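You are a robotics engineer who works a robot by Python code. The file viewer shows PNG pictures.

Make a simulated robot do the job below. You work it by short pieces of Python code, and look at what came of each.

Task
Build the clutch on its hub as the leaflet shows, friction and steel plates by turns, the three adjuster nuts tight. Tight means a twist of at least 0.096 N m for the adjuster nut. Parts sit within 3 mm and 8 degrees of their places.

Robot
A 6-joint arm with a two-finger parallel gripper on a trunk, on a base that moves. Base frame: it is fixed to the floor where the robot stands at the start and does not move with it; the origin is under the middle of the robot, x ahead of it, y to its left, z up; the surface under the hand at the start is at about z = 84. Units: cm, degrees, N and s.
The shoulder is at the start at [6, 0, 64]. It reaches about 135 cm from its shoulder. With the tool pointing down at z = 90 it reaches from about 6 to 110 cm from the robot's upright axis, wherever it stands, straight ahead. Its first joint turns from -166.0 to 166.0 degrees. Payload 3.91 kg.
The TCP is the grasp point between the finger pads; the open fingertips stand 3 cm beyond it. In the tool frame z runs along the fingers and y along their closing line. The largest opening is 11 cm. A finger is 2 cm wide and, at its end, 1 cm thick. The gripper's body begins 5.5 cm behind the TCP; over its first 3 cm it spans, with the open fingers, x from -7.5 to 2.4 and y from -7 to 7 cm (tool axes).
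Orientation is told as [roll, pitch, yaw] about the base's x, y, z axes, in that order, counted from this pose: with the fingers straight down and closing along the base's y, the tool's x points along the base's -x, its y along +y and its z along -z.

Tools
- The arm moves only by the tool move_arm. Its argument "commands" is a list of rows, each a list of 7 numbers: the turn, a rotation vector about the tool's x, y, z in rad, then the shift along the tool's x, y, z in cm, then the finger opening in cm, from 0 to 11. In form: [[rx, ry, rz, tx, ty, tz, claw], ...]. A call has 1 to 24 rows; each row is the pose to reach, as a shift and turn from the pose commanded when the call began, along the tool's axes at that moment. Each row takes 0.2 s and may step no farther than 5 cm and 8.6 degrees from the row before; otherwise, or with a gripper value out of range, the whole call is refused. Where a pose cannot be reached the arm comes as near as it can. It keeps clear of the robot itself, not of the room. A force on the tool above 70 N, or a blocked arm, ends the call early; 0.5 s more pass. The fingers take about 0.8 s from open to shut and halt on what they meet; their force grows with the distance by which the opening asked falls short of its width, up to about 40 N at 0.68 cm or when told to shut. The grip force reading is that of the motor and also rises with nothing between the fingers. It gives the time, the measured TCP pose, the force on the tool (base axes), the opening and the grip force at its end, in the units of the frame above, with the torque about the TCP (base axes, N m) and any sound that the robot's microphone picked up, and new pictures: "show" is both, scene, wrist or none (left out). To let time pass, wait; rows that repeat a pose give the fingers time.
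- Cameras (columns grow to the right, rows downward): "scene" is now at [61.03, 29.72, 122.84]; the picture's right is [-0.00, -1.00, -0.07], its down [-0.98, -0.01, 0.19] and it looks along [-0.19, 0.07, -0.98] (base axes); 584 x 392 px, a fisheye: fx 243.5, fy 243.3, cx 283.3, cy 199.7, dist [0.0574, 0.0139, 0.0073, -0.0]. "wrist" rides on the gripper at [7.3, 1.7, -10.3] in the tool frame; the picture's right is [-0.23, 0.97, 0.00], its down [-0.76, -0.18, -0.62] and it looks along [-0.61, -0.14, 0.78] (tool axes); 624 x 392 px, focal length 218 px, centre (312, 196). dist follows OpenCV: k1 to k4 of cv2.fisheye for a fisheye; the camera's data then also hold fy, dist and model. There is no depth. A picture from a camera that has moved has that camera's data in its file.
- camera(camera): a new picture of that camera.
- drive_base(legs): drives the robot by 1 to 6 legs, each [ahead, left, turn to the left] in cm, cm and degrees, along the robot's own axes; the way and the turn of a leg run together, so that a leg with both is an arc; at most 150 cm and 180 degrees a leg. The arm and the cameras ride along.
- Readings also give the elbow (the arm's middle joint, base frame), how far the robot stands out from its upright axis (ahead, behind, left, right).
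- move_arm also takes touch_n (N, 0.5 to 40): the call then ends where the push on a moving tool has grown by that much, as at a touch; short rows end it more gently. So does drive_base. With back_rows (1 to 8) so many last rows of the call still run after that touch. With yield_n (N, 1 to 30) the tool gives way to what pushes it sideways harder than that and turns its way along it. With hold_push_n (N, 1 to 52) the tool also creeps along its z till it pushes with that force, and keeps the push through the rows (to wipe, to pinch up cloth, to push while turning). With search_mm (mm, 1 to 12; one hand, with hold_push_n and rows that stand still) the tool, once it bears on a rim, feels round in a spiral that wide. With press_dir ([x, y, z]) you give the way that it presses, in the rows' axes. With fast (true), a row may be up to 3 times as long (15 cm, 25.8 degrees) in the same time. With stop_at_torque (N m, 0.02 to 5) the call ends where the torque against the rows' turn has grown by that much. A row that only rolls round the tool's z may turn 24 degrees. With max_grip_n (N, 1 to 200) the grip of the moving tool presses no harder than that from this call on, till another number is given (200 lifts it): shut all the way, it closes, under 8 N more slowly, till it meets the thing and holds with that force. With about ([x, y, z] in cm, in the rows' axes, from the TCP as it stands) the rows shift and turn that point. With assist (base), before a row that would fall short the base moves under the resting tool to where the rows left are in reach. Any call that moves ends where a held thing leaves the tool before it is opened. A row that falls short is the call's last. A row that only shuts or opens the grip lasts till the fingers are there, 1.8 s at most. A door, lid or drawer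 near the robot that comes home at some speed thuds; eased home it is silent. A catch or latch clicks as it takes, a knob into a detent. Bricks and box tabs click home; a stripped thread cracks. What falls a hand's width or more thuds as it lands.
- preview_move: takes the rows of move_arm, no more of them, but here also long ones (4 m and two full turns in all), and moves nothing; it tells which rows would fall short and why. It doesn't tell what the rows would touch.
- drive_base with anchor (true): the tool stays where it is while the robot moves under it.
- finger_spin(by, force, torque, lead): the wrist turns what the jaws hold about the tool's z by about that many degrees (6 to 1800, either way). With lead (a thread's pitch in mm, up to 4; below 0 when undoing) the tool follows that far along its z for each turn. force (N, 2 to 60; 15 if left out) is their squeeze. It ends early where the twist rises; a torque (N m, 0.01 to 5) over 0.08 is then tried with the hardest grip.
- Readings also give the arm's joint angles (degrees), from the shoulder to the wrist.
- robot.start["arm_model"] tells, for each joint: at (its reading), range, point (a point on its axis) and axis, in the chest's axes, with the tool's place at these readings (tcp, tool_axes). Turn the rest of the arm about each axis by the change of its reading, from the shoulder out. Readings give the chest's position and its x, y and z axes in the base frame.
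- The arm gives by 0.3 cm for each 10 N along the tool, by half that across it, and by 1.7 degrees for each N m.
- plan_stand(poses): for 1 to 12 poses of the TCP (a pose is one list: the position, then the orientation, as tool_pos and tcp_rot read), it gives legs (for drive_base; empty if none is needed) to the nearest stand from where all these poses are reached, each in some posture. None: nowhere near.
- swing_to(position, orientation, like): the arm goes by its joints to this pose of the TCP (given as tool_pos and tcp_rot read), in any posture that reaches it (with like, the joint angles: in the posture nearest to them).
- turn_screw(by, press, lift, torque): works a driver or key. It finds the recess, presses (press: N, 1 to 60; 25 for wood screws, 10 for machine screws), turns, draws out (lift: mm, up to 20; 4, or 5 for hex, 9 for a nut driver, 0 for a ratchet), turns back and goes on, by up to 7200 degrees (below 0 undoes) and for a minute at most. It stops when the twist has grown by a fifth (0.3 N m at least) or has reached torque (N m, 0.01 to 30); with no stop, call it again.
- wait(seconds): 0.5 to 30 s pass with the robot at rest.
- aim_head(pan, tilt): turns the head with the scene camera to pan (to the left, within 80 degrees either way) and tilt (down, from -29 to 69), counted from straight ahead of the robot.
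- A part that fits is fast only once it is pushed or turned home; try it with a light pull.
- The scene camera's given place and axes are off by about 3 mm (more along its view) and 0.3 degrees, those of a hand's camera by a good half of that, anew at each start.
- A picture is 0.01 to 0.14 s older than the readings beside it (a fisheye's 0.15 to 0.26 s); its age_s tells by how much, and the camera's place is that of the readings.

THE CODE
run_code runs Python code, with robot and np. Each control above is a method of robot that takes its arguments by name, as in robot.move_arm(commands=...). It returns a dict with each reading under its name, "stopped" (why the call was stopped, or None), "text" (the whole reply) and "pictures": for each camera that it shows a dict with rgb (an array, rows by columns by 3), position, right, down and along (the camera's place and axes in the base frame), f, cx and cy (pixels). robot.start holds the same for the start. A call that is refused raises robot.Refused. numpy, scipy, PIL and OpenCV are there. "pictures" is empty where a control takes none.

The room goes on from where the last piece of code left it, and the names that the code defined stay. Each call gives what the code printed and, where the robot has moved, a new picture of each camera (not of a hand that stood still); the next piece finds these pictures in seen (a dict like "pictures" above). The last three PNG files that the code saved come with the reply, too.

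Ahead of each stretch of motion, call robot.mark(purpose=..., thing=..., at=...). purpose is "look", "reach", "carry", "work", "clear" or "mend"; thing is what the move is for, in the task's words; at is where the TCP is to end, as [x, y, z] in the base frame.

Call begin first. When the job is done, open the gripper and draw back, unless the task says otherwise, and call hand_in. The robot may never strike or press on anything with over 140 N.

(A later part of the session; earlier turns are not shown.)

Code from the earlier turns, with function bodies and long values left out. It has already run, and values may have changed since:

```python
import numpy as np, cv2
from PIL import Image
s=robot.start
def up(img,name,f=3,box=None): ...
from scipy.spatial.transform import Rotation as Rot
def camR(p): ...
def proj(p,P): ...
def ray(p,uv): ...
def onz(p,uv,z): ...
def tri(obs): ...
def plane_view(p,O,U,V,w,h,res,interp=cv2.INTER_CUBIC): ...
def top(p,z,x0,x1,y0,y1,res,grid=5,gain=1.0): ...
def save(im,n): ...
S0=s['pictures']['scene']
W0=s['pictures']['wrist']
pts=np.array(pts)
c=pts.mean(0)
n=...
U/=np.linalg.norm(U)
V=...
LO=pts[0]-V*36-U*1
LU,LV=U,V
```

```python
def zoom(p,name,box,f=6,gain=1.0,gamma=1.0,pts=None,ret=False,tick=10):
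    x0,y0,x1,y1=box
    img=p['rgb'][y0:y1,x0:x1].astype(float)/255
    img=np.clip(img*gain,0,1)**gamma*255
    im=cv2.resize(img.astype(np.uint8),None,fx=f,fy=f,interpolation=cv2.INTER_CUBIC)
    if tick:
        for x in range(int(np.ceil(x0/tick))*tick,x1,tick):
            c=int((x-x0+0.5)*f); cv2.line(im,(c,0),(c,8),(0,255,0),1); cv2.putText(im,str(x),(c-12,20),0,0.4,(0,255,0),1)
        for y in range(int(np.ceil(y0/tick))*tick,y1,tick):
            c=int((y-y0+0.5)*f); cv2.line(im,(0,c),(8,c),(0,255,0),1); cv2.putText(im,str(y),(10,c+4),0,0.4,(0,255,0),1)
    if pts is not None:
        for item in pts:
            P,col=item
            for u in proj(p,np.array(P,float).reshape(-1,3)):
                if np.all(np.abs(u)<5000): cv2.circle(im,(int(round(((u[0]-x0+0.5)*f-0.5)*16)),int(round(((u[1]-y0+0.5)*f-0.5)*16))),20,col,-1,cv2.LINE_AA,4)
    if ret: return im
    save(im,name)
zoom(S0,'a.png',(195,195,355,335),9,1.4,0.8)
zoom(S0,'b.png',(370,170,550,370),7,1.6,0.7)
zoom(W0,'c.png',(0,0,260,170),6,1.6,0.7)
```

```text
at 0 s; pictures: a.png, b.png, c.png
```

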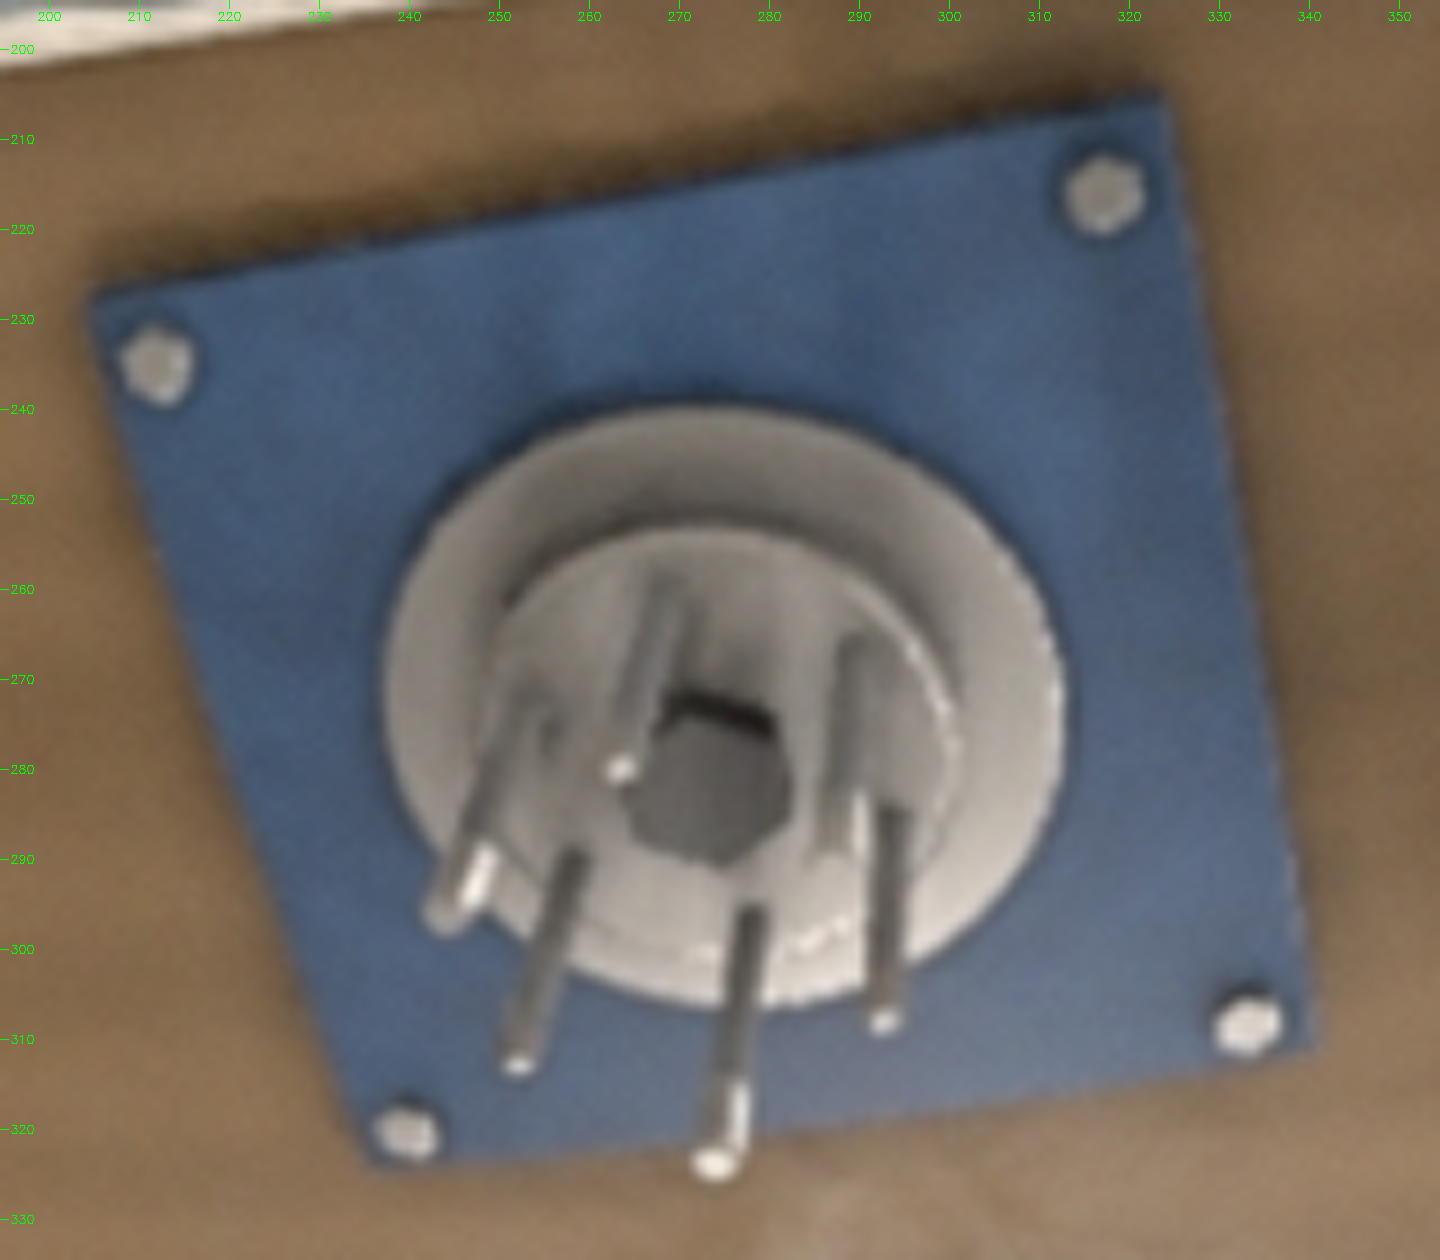

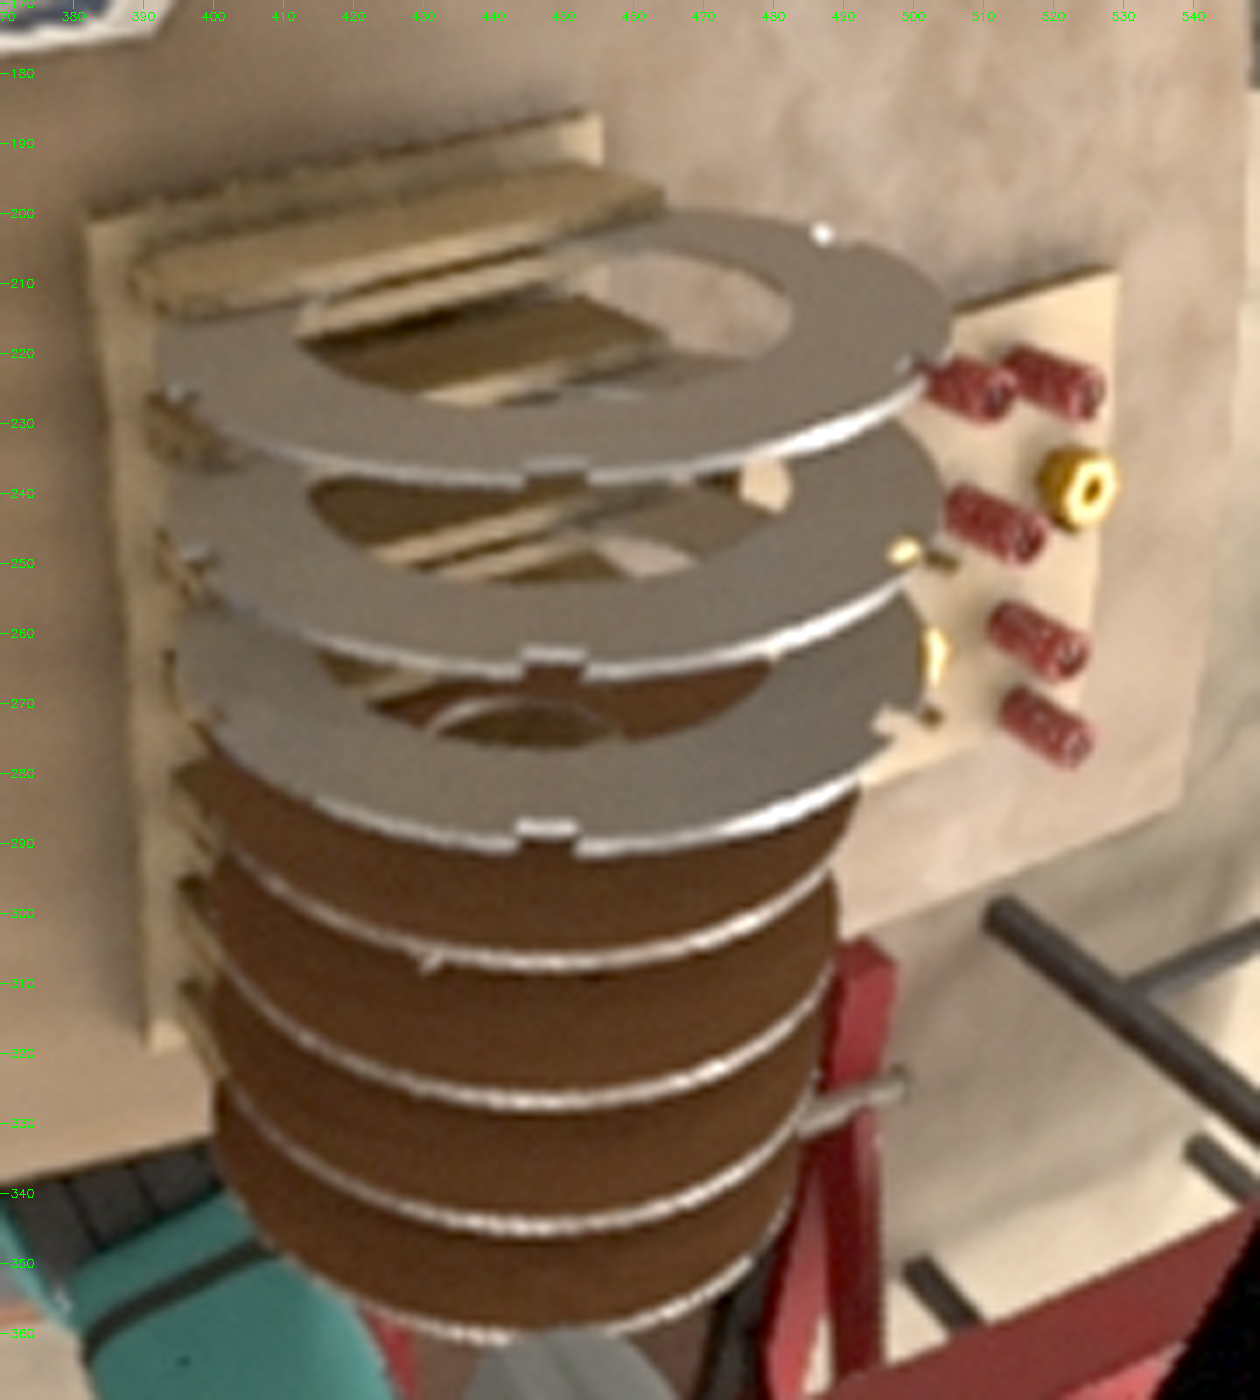

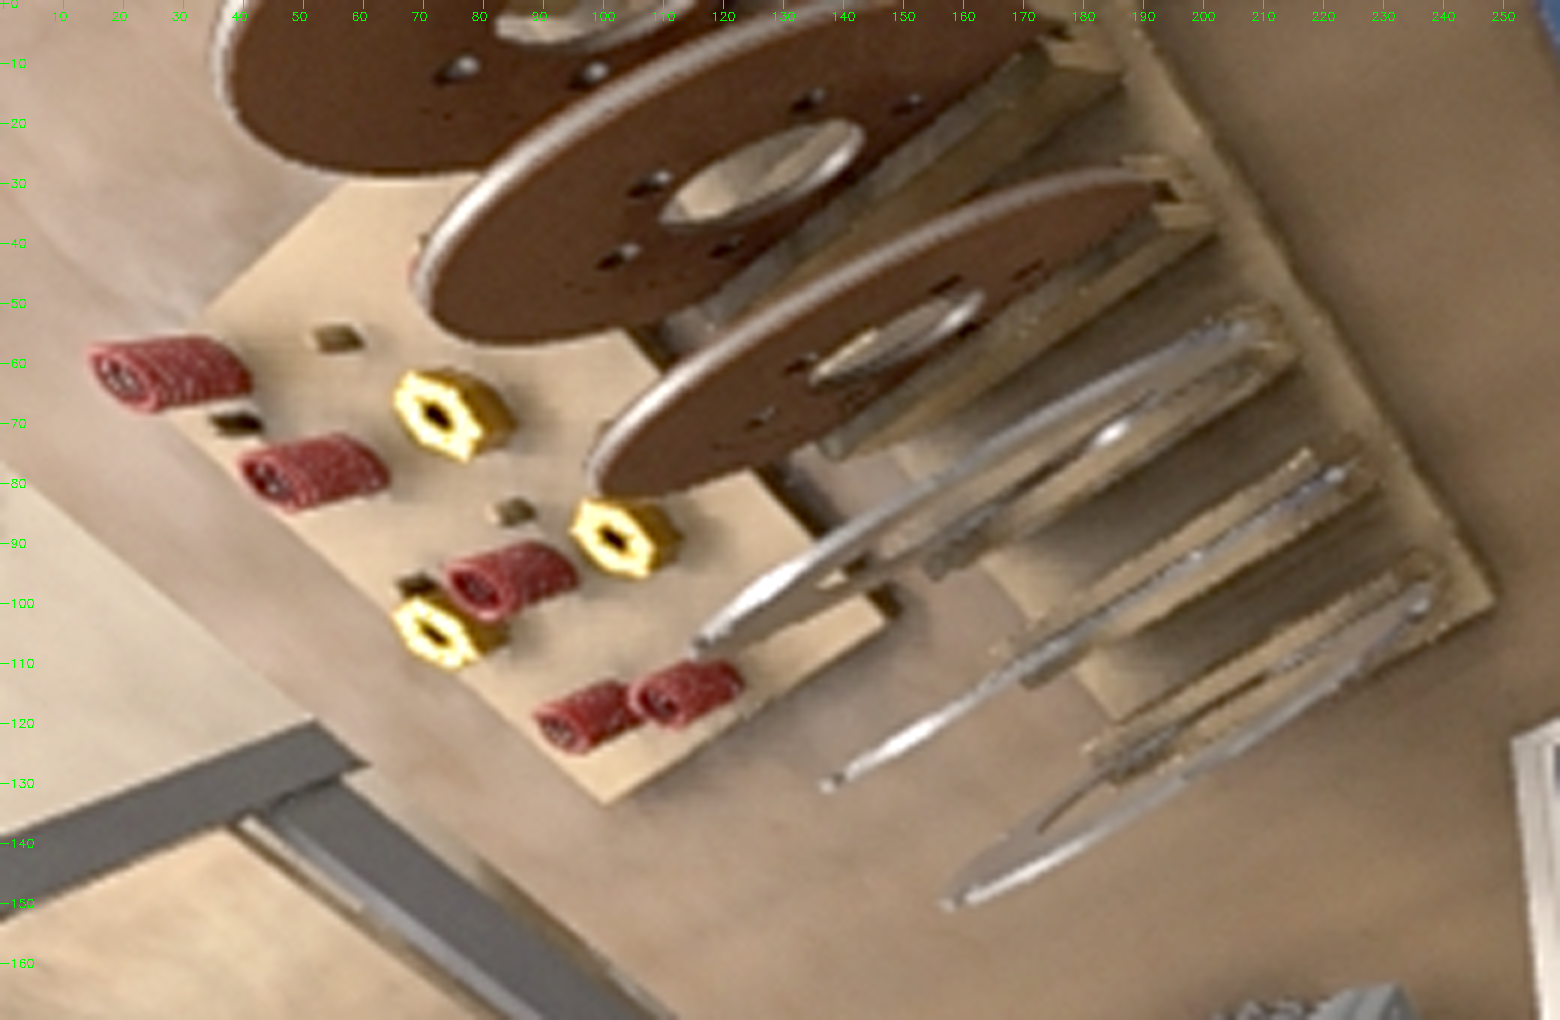

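```python
zoom(S0,'a.png',(420,10,540,150),9,2.2,0.7)
zoom(W0,'b.png',(170,150,280,250),12,2.2,0.7)
zoom(S0,'c.png',(30,140,120,290),9,1.8,0.7)
```

```text
at 0 s; pictures: a.png, b.png, c.png
```

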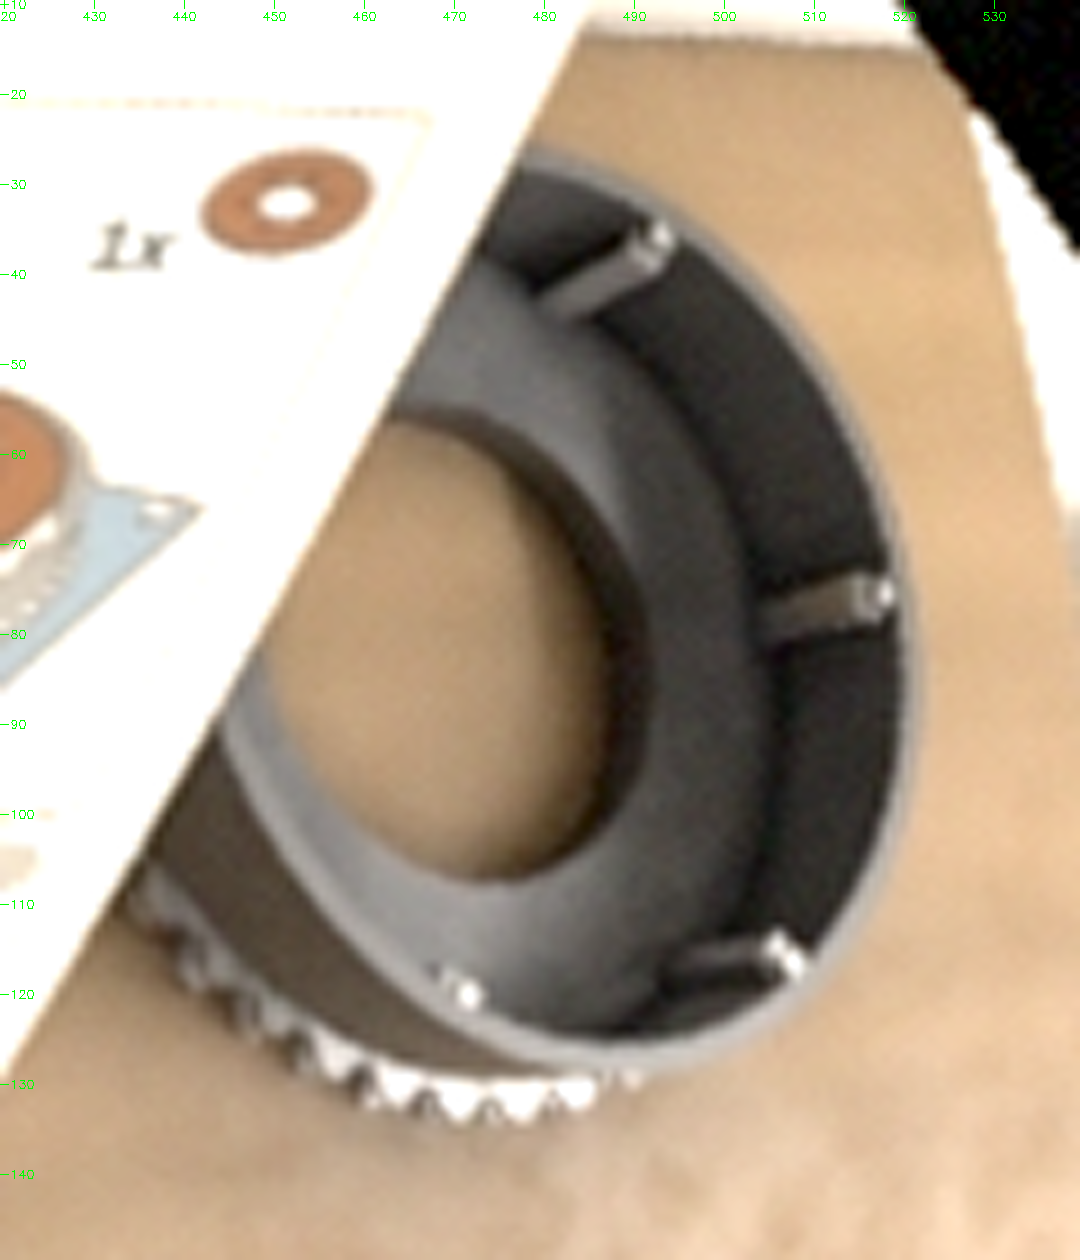

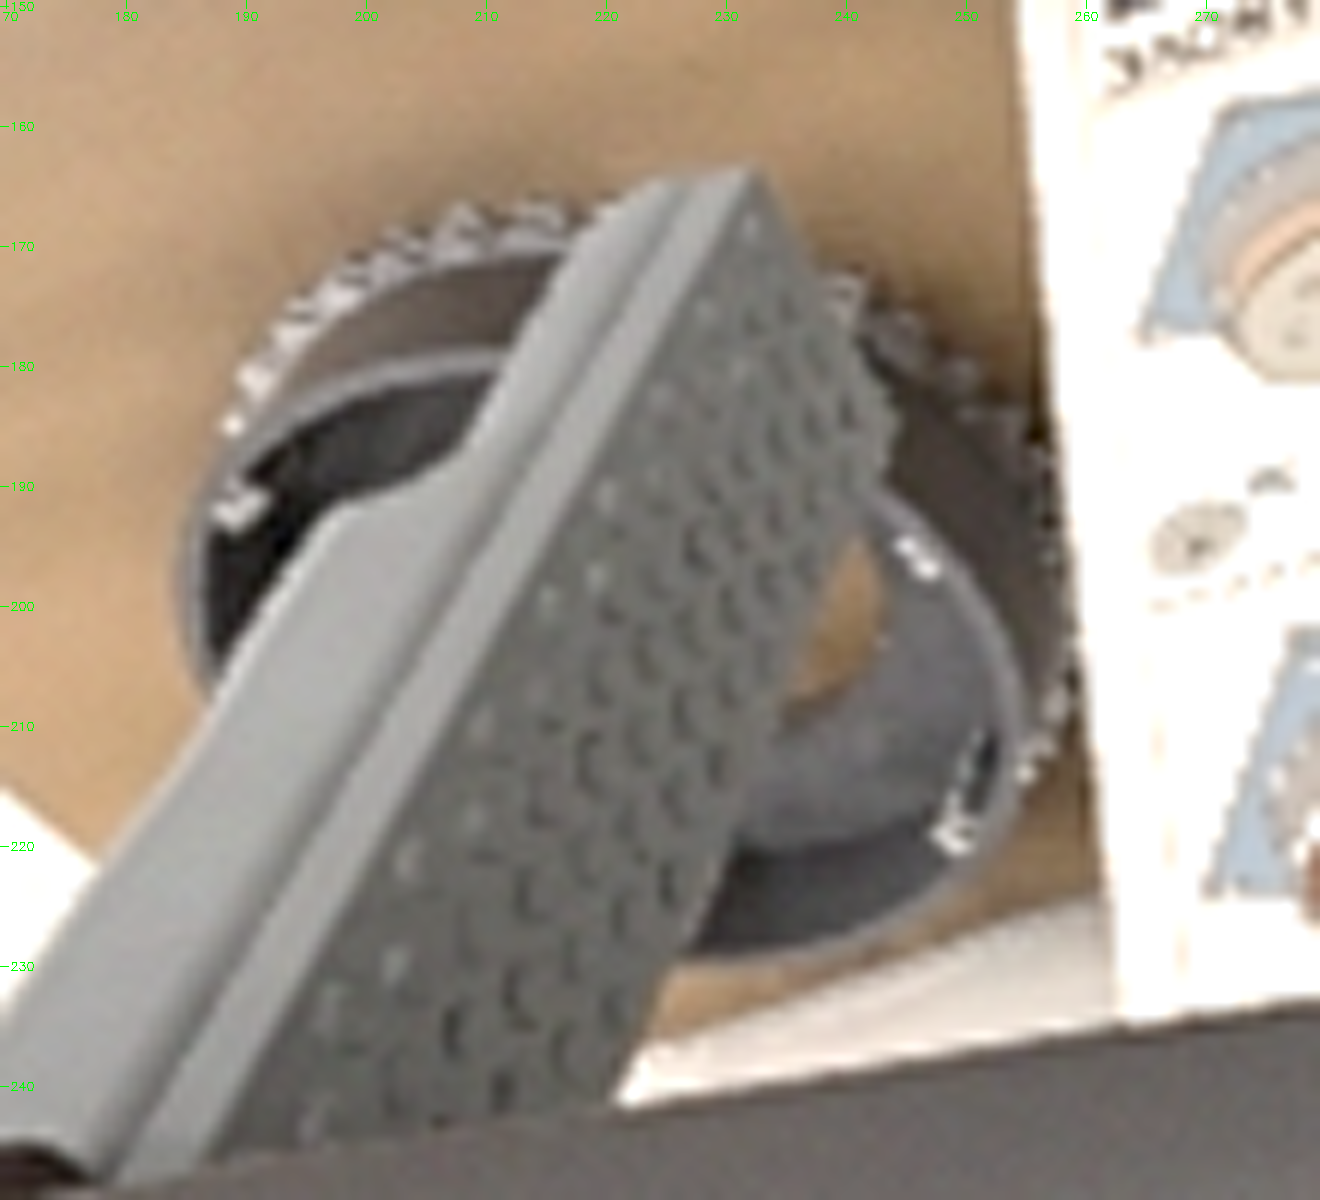

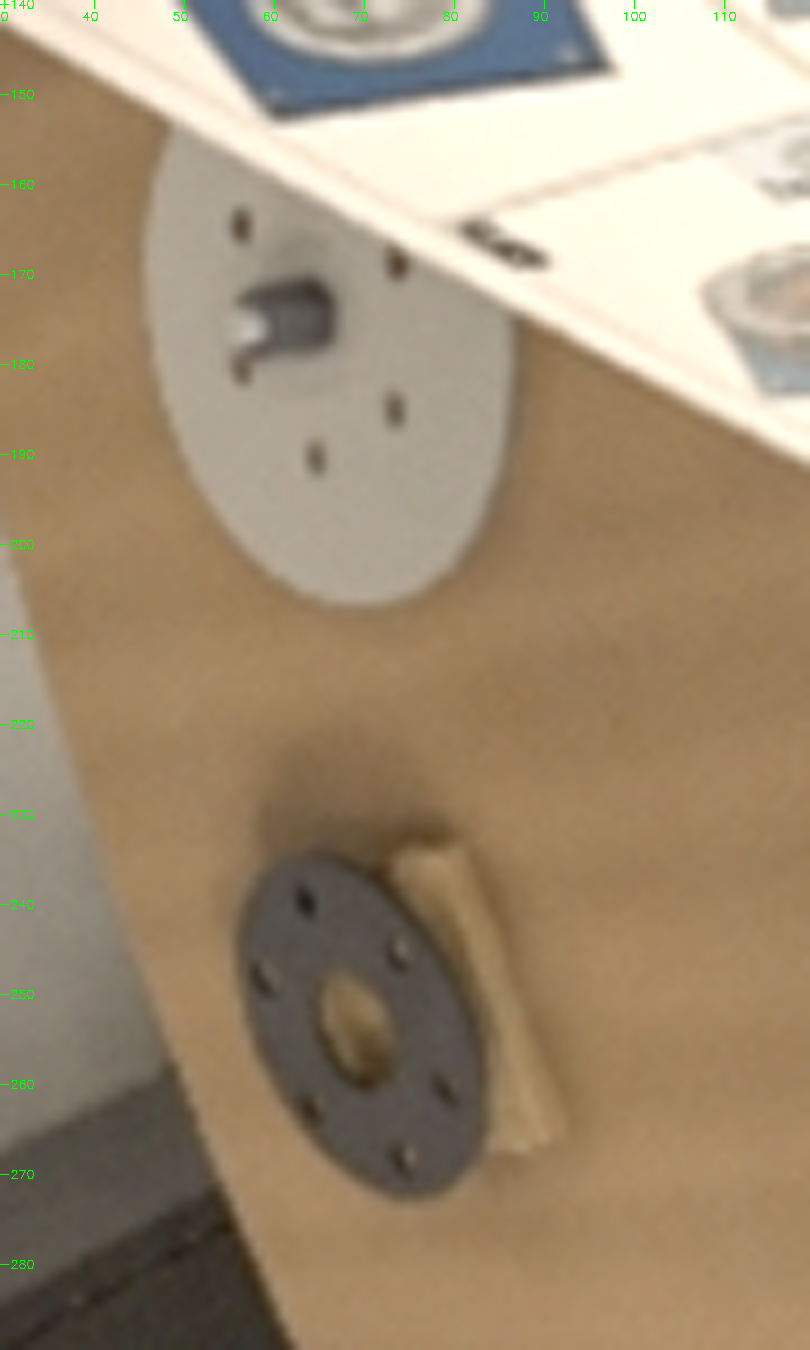

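```python
from scipy.optimize import least_squares
def zp(box,f,pts): return (np.array(pts,float)+0.5)/f-0.5+np.array(box[:2])
def fit_circle(obs,x0,fix=None):
    # obs: [(pic, uv array)], params cx,cy,z,r
    fix=fix or {}
    def full(x):
        x=list(x)
        for k,v in fix.items(): x[k]=v
        return x
    def res(x):
        x=full(x); out=[]
        for p,uv in obs:
            P=onz(p,uv,x[2]); out.append(np.hypot(P[:,0]-x[0],P[:,1]-x[1])-x[3])
        return np.concatenate(out)
    r=least_squares(res,x0); return np.round(full(r.x),3),np.round(np.std(r.fun),3)
rimS=zp((420,10),9,[(530,152),(660,215),(760,305),(840,420),(895,560),(914,700),(893,850),(830,965),(740,1035),(630,1056),(520,1035),(400,965),(300,865),(235,750)])
rimW=zp((170,150),12,[(490,358),(380,375),(280,420),(215,495),(190,590),(205,680),(890,500),(965,580),(1010,680),(1005,780),(950,870),(850,930),(740,957)])
print(fit_circle([(S0,rimS),(W0,rimW)],[75,0,89,9]))
holeS=zp((420,10),9,[(400,402),(490,418),(570,470),(630,560),(655,680),(635,790),(580,858),(490,884),(400,860),(320,780),(275,690)])
for z in (84.2,84.6,85): print(fit_circle([(S0,holeS)],[75,0,z,5],{2:z}))
keys=zp((420,10),9,[(662,238),(880,595),(790,960),(466,993)])
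for z in (88.5,89,89.5): 
    c,_=fit_circle([(S0,rimS)],[75,0,z,5],{2:z}); K=onz(S0,keys,z); print(c,np.degrees(np.arctan2(K[:,1]-c[1],K[:,0]-c[0])).round(1),np.hypot(K[:,1]-c[1],K[:,0]-c[0]).round(2))
flS=zp((195,195),9,[(700,403),(560,432),(450,510),(385,650),(390,780),(440,870),(620,982),(800,1005),(950,940),(1040,830),(1065,700),(1020,570),(920,470),(810,420)])
flW=(np.array([(852,0),(868,45),(910,86),(970,103),(1030,88),(1075,48),(1098,5)])-1)/3
print('flange',fit_circle([(S0,flS),(W0,flW)],[40,34,85,6.5]))
boS=zp((195,195),9,[(700,528),(590,550),(510,610),(850,585),(925,665),(955,750),(930,850),(840,925),(710,955)])
boW=(np.array([(892,0),(915,38),(970,60),(1025,40),(1056,2)])-1)/3
print('boss',fit_circle([(S0,boS),(W0,boW)],[40,34,86,4.5]))
```

```text
(array([74.857, -0.107, 87.883,  8.414]), np.float64(0.121))
(array([75.027, -0.365, 84.2  ,  4.858]), np.float64(0.028))
(array([ 7.4882e+01, -5.4000e-02,  8.4600e+01,  4.8080e+00]), np.float64(0.028))
(array([74.737,  0.257, 85.   ,  4.757]), np.float64(0.028))
[74.639  0.386 88.5    8.292] [ -19.1  -79.7 -139.8  160. ] [7.82 7.63 7.74 7.87]
[74.441  0.813 89.     8.171] [ -19.1  -79.7 -139.8  160. ] [7.7  7.52 7.63 7.76]
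[74.243  1.24  89.5    8.05 ] [ -19.1  -79.7 -139.8  160. ] [7.59 7.4  7.52 7.65]
flange (array([39.94 , 34.063, 84.758,  6.776]), np.float64(0.099))
boss (array([40.233, 33.993, 86.335,  4.584]), np.float64(0.139))
at 0 s; pictures: none, as the robot has not moved
```

```python
def enh(im,g=1.3,ga=1.0): return (np.clip(im/255*g,0,1)**ga*255).astype(np.uint8)
save(enh(plane_view(S0,LO+LU*26.5+LV*8.5,LU,LV,8.5,9,130,cv2.INTER_LANCZOS4),1.4),'a.png')
save(enh(plane_view(S0,LO+LU*10+LV*8.5,LU,LV,17,9,90,cv2.INTER_LANCZOS4),1.6,0.8),'b.png')
st=[(253,271),(269,260),(290,266),(294,285),(278,296),(258,290)]
K=onz(S0,st,86.3); c=K.mean(0); print(c,np.degrees(np.arctan2(K[:,1]-c[1],K[:,0]-c[0])).round(1),np.hypot(K[:,1]-c[1],K[:,0]-c[0]).round(2))
tp=[(244,296),(263.5,280),(287,291),(292.8,308),(274,323.7),(252.2,312.8)]
for k,t in zip(K,tp):
    d=ray(S0,t); o=S0['position']; tt=((k-o)[:2]@d[:2])/(d[:2]@d[:2]); print((o+tt*d).round(2),k.round(2))
B=onz(S0,zp((195,195),9,[(157,365),(1103,195),(1248,1024),(407,1133)]),84.5); print(B, B.mean(0)); d=B[1]-B[0]; print(np.degrees(np.arctan2(d[1],d[0]))+90); d=B[1]-B[2]; print(np.degrees(np.arctan2(d[1],d[0])))
```

```text
[40.15967392 34.05508632 86.3       ] [  70.3   11.6  -48.1 -108.4 -168.4  132. ] [3.71 3.53 3.72 3.67 3.61 3.73]
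[41.36 37.41 93.91] [41.41 37.55 86.3 ]
[43.6 34.7 92.9] [43.62 34.77 86.3 ]
[42.65 31.33 94.  ] [42.64 31.29 86.3 ]
[39.   30.53 92.91] [39.   30.57 86.3 ]
[36.6  33.23 93.82] [36.62 33.33 86.3 ]
[37.6  36.63 92.79] [37.66 36.83 86.3 ]
[[46.95985635 45.03106267 84.5       ]
 [50.79070755 27.01852478 84.5       ]
 [32.8723854  23.17908452 84.5       ]
 [28.93965773 41.17713818 84.5       ]] [39.89065176 34.10145254 84.5       ]
12.00659812509646
12.094145000460626
at 0 s; pictures: a.png, b.png
```

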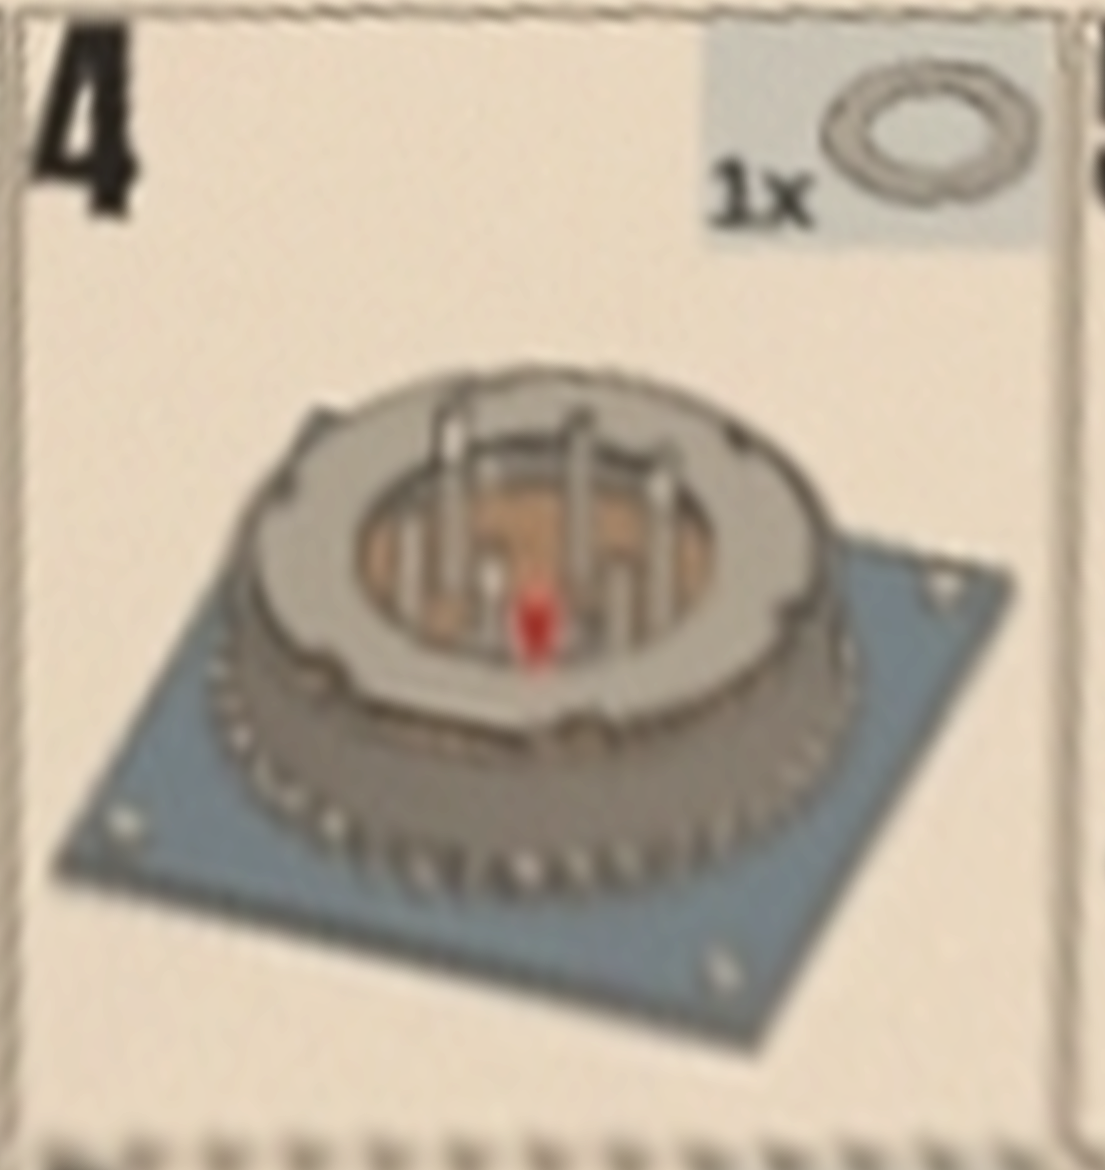

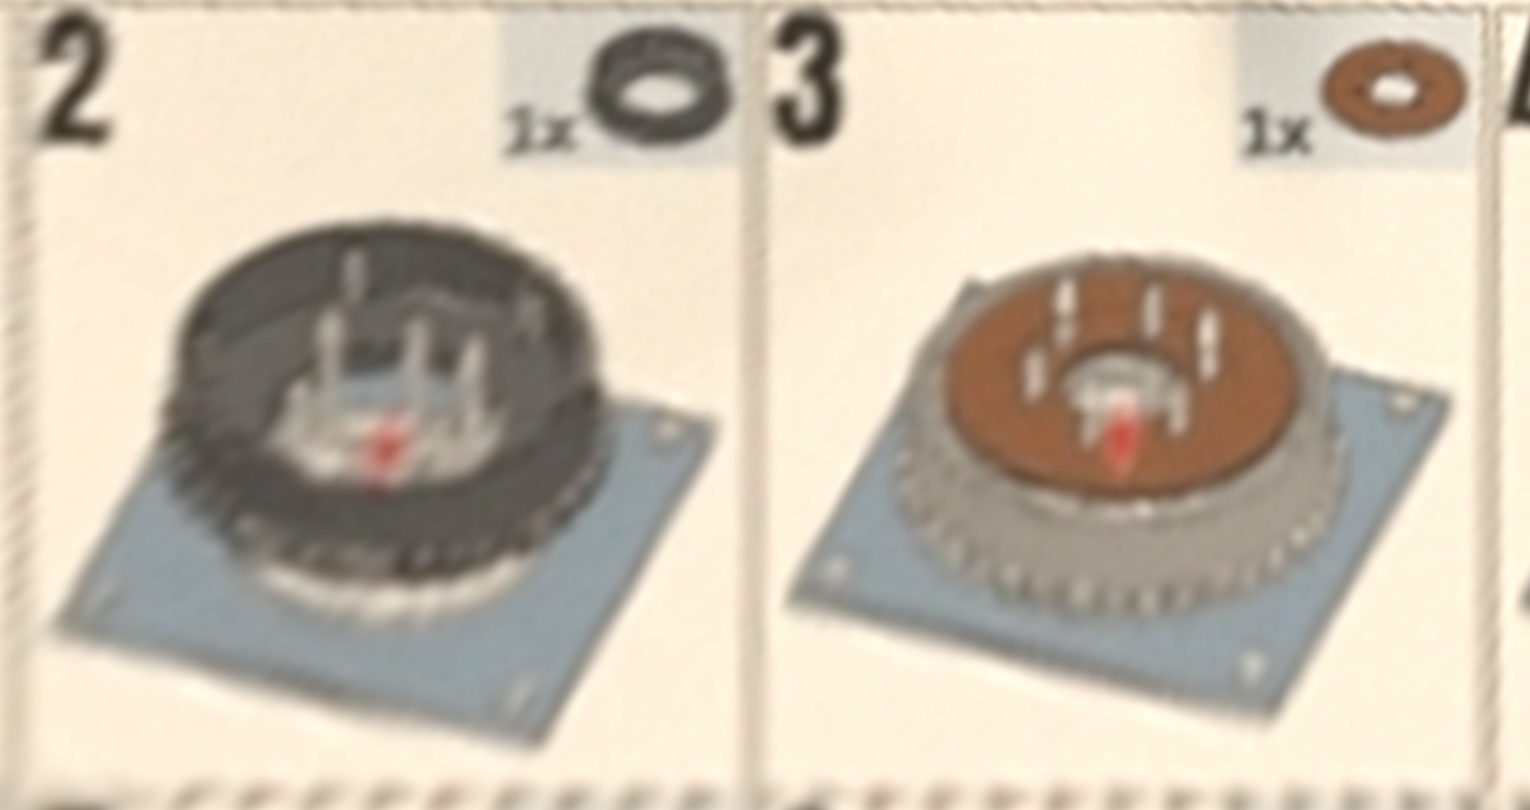

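```python
R0=np.diag([-1.,1.,-1.])
def Rrpy(rpy): return Rot.from_euler('xyz',rpy,degrees=True).as_matrix()@R0
def rpyR(R): return Rot.from_matrix(R@R0).as_euler('xyz',degrees=True)
def Ryaw(y): return Rrpy([0,0,y])
def rotv(ax,deg): ax=np.array(ax,float); return Rot.from_rotvec(ax/np.linalg.norm(ax)*np.radians(deg)).as_matrix()
def dirv(a): return np.array([np.cos(np.radians(a)),np.sin(np.radians(a)),0.])
AM=s['arm_model']; CH=np.array(s['chest position']); CA=np.array(s['chest axes']).T
JI=[0,1,3,4,5,6]
def FK(q,pts=False):
    T=np.eye(4); out=[]
    for j,a in zip(JI,q):
        ax=np.array(AM['axis'][j]); p=np.array(AM['point'][j]); R=rotv(ax,a-AM['at'][j])
        out.append(CH+CA@(T[:3,:3]@p+T[:3,3]))
        M=np.eye(4); M[:3,:3]=R; M[:3,3]=p-R@p; T=T@M
    P=CH+CA@(T[:3,:3]@np.array(AM['tcp'])+T[:3,3]); R=CA@T[:3,:3]@np.array(AM['tool_axes']).T
    return (P,R,np.array(out)) if pts else (P,R)
LIM=np.array([AM['range'][j] for j in JI])
def IK(P,R,q0):
    def res(q):
        p,r=FK(q); return np.r_[p-P,30*Rot.from_matrix(r@R.T).as_rotvec()]
    r=least_squares(res,np.clip(q0,LIM[:,0]+.1,LIM[:,1]-.1),bounds=(LIM[:,0],LIM[:,1])); return r.x,np.linalg.norm(r.fun)
def qnow(st=None): st=st or ST; return np.array(st['joint angles'])[JI]
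ST=s; LOG=[]; PICS={'S0':S0,'W0':W0}; POSE={'S0':s,'W0':s}
def cur(st=None):
    st=st or ST; return np.array(st['tool_pos'],float),Rrpy(st['tcp_rot'])
def brief(r):
    print('t',r.get('time_s'),'pos',r.get('tool_pos'),'rot',r.get('tcp_rot'),'F',r.get('wrist_force'),'T',r.get('wrist_torque'),'w',r.get('grip_width'),'gf',r.get('finger_force'),'q',r.get('joint angles'),'STOP' if r.get('stopped') else '',r.get('stopped') or '')
    known=('time_s','tool_pos','tcp_rot','wrist_force','wrist_torque','grip_width','finger_force','joint angles','elbow','robot x','stands out','chest','head pan')
    for l in r['text'].split('\n'):
        if l.strip() and not l.startswith(known): print('  >>',l)
print(FK(qnow()),cur())
# rack: top notches of the steel plates in both pictures
nS=zp((370,170),7,[(555,470),(553,660),(548,828)])
for nm,uv in [('table front',[(275/3,1045/3),(600/3,1063/3),(1150/3,1003/3),(1612/3,855/3)]),('rack base',zp((370,170),7,[(88,225),(600,115),(150,1048)]))]:
    print(nm,onz(S0,uv,83.65 if nm[0]=='t' else 84.3).round(1))
def vcirc(par,t):
    cx,cy,cz,r,az=par[:5]; lean=par[5] if len(par)>5 else 0
    n=dirv(az); u=dirv(az+90); w=np.array([0,0,1.])*np.cos(np.radians(lean))+n*np.sin(np.radians(lean))
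    t=np.radians(np.asarray(t,float))[:,None]; return np.array([cx,cy,cz])+r*(np.cos(t)*w+np.sin(t)*u)
def fit_v(obs,x0):
    tt=np.arange(0,360,0.25)
    def res(x):
        out=[]
        for p,uv in obs:
            q=proj(p,vcirc(x,tt)); out.append(np.linalg.norm(q[None]-uv[:,None],axis=2).min(1))
        return np.concatenate(out)
    r=least_squares(res,x0,diff_step=1e-3); return r.x.round(2),np.sqrt(np.mean(r.fun**2)).round(2)
s1=zp((370,170),7,[(215,420),(300,452),(420,475),(500,481),(620,479),(740,455),(840,425),(910,385),(950,320),(900,260),(740,215)])
w1=zp((0,0),6,[(950,905),(1040,865),(1200,775),(1350,675),(1425,600)])
s3=zp((370,170),7,[(180,680),(240,755),(330,805),(450,840),(620,848),(750,825),(850,785)])
w3=zp((0,0),6,[(700,648),(780,585),(950,470),(1100,380),(1235,328)])
f1=zp((370,170),7,[(250,870),(330,915),(440,950),(560,962),(700,945),(800,890),(855,810)])
wf1=zp((0,0),6,[(592,470),(660,400),(800,305),(950,220),(1080,180),(1140,178)])
f2=zp((370,170),7,[(240,975),(320,1050),(420,1090),(530,1102),(680,1078),(780,1020),(832,945)])
wf2=zp((0,0),6,[(420,290),(470,205),(600,105),(760,15)])
print(fit_v([(S0,s1),(W0,w1)],[52,8,92,8,10])); print(fit_v([(S0,s3),(W0,w3)],[45,7,92,8,10])); print(fit_v([(S0,f1),(W0,wf1)],[41,6,92,7.5,10])); print(fit_v([(S0,f2),(W0,wf2)],[38,6,92,7.5,10]))
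```

```text
(array([ 51.6577057 ,  28.97790391, 119.36924465]), array([[-1.00000873e+00,  1.34146161e-03,  5.49688239e-04],
       [ 1.33027662e-03,  1.00000052e+00,  2.43172527e-03],
       [-5.47287365e-04,  2.43134011e-03, -1.00001094e+00]])) (array([ 51.78,  28.99, 119.21]), array([[-9.99998477e-01,  3.04617110e-06, -1.74532571e-03],
       [ 2.11758237e-22,  9.99998477e-01,  1.74532837e-03],
       [ 1.74532837e-03,  1.74532571e-03, -9.99996954e-01]]))
table front [[  7.7  89.4  83.6]
 [ 16.3  52.   83.6]
 [ 25.1  11.8  83.6]
 [ 33.4 -28.2  83.6]]
rack base [[53.3 16.2 84.3]
 [56.3  2.5 84.3]
 [29.6 11.2 84.3]]
(array([53.15,  9.04, 92.53,  7.81, 12.65]), np.float64(0.37))
(array([45.3 ,  5.02, 89.36,  9.44, 12.93]), np.float64(2.27))
(array([40.43,  3.45, 86.32,  9.36, 11.16]), np.float64(4.24))
(array([38.52,  5.91, 90.14,  8.11,  3.55]), np.float64(3.62))
at 0 s; pictures: none, as the robot has not moved
```

```python
from scipy.spatial.transform import Slerp
CMD=[np.array(s['tool_pos'],float),R0.copy(),11.0]
def ang(Ra,Rb): return np.degrees(np.linalg.norm(Rot.from_matrix(Ra.T@Rb).as_rotvec()))
def lerp(a,b,t):
    return (a[0]+(b[0]-a[0])*t, a[1]@Rot.from_rotvec(Rot.from_matrix(a[1].T@b[1]).as_rotvec()*t).as_matrix(), a[2]+(b[2]-a[2])*t)
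def dense(wps,blend=4.0,start=None):
    W=[tuple(start or CMD)]
    for w in wps:
        W.append((np.array(w[0],float),W[-1][1] if w[1] is None else w[1],W[-1][2] if len(w)<3 or w[2] is None else w[2]))
    L=[max(np.linalg.norm(b[0]-a[0]),ang(a[1],b[1])*0.3,1e-6) for a,b in zip(W,W[1:])]
    bl=list(blend) if np.ndim(blend) else [blend]*(len(W)-2)
    D=[]; t0=0
    for i in range(len(W)-1):
        t1=1 if i==len(W)-2 else 1-min(bl[i]/L[i],0.5)
        D+=[lerp(W[i],W[i+1],t) for t in np.linspace(t0,t1,40)]
        if i<len(W)-2:
            t0=min(bl[i]/L[i+1],0.5); A=lerp(W[i],W[i+1],t1); B=lerp(W[i+1],W[i+2],t0)
            D+=[lerp(lerp(A,W[i+1],t),lerp(W[i+1],B,t),t) for t in np.linspace(0,1,20)]
    return D
def sample(D,v=3.5,w=7.5,ramp=2.5,nmin=2):
    d=np.array([max(np.linalg.norm(b[0]-a[0])/v,ang(a[1],b[1])/w,abs(b[2]-a[2])/4,1e-9) for a,b in zip(D,D[1:])]); S=np.r_[0,np.cumsum(d)]
    N=max(nmin,int(np.ceil(S[-1])))
    while True:
        k=np.arange(N)+0.5; sp=np.minimum(1,np.minimum(k,N-k)/ramp)
        if sp.sum()>=S[-1]: break
        N+=1
    out=[]
    for x in np.cumsum(sp)/sp.sum()*S[-1]:
        i=min(np.searchsorted(S,x,side='right')-1,len(D)-2); out.append(lerp(D[i],D[i+1],min(1,(x-S[i])/d[i])))
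    out[-1]=D[-1]
    return out
def rows_of(poses,base=None):
    P0,Rb,_=base or CMD
    return [[float(x) for x in np.r_[Rot.from_matrix(Rb.T@R).as_rotvec(),Rb.T@(P-P0),np.clip(g,0,11)]] for P,R,g in poses]
def snap(name,r=None):
    for c,k in (('scene','S'),('wrist','W')):
        p=robot.camera(camera=c)['pictures'][c]; PICS[k+name]=p; POSE[k+name]=ST; globals()[k+name]=p
def run(poses,quiet=False,**kw):
    global ST,CMD
    n=int(np.ceil(len(poses)/24)); 
    for ch in np.array_split(np.arange(len(poses)),n):
        pp=[poses[i] for i in ch]
        r=robot.move_arm(commands=rows_of(pp),**kw); ST=r; LOG.append(r)
        if r['stopped'] or any(k in kw for k in ('hold_push_n','yield_n')):
            P,R=cur(); CMD=[P,R,pp[-1][2]]
            if r['stopped']: break
        else: CMD=list(pp[-1])
    if not quiet: brief(r)
    return r
def go(wps,v=3.5,w=7.5,blend=4.0,ramp=2.5,hold=0,**kw):
    p=sample(dense(wps,blend),v,w,ramp); return run(p+[p[-1]]*hold,**kw)
def check(wps,q0=None,start=None,blend=4.0,every=2,v=3.5,w=7.5):
    p=sample(dense(wps,blend,start),v,w); q=qnow() if q0 is None else np.array(q0,float); print(len(p),'rows')
    for i,(P,R,g) in enumerate(p):
        q,e=IK(P,R,q)
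        if i%every==0 or i==len(p)-1 or e>0.1: print(i,P.round(1),rpyR(R).round(0),round(g,1),'q',q.round(0),'err',round(e,2),'elbow',FK(q,True)[2][2].round(0))
    return q
wp=[([61,8,111],Ryaw(-55),6),([66.6,-1.6,100],Ryaw(-79.5),4)]
check(wp)
robot.mark(purpose='reach',thing='clutch basket',at=[66.6,-1.6,88.5])
go(wp); snap('1')
print(S1['position'],S1['along'],W1['position'])
```

```text
15 rows
0 [ 52.   28.5 119. ] [ 0.  0. -1.] 10.9 q [-32.  -3.  81.  -0. 102.  33.] err 0.0 elbow [  7.   1. 124.]
2 [ 53.9  24.2 117.3] [  0.   0. -13.] 9.9 q [-27.  -4.  84.  -0. 100.  39.] err 0.0 elbow [  7.   0. 124.]
4 [ 56.2  18.9 115.3] [  0.   0. -26.] 8.6 q [-21.  -4.  86.  -0.  98.  47.] err 0.0 elbow [  6.   0. 124.]
6 [ 58.6  13.6 113.2] [  0.   0. -40.] 7.3 q [-14.  -4.  88.  -0.  96.  55.] err 0.0 elbow [  6.   0. 124.]
8 [ 61.    8.3 110.7] [  0.   0. -54.] 6.1 q [-9. -3. 90. -0. 93. 63.] err 0.0 elbow [  7.   0. 124.]
10 [ 63.3   4.  106.4] [  0.   0. -65.] 5.2 q [-4. -2. 93. -0. 89. 69.] err 0.0 elbow [  9.   0. 123.]
12 [ 65.7  -0.  101.8] [  0.   0. -75.] 4.3 q [ 0.  0. 96. -0. 84. 75.] err 0.0 elbow [ 11.   0. 123.]
14 [ 66.6  -1.6 100. ] [  0.   0. -80.] 4.0 q [ 2.  1. 97. -0. 82. 78.] err 0.0 elbow [ 12.  -0. 123.]
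t 4.4 pos [66.44, -1.6, 99.95] rot [-0.1, -0.1, -79.5] F [-0.6, -0.1, -0.2] T [-0.04, 0.0, 0.0] w 4.01 gf 0.0 q [1.5, 0.6, 0.0, 96.8, 0.0, 82.5, 77.9]  
  >> joints allow a turn about the tool's z of: [90.0, -250.0]
[ 68.79 -10.57 103.73] [ 0.0324  0.2013 -0.979 ] [ 66.8    5.94 110.3 ]
at 4 s; pictures: scene, wrist
```

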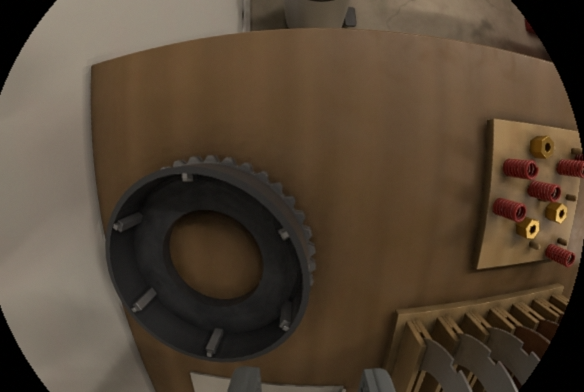

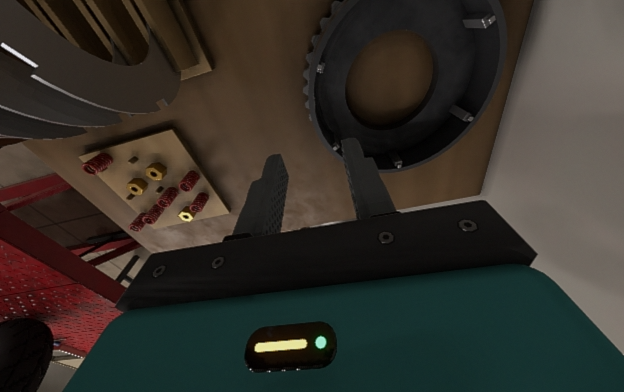

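```python
def circ(c,r,z,t=None):
    t=np.radians(np.arange(0,360,6) if t is None else np.asarray(t,float)); return np.stack([c[0]+r*np.cos(t),c[1]+r*np.sin(t),np.full(len(t),z)],1)
zoom(S1,'a.png',(95,145,325,370),6,2.0,0.7,pts=[(circ((74.86,-0.1),8.41,87.9),(0,255,0))])
zoom(W1,'b.png',(240,0,520,180),6,2.4,0.7,pts=[(circ((74.86,-0.1),8.41,87.9),(0,255,0))])
zoom(S1,'c.png',(380,110,584,392),5,1.6,0.8)
```

```text
at 4 s; pictures: a.png, b.png, c.png
```

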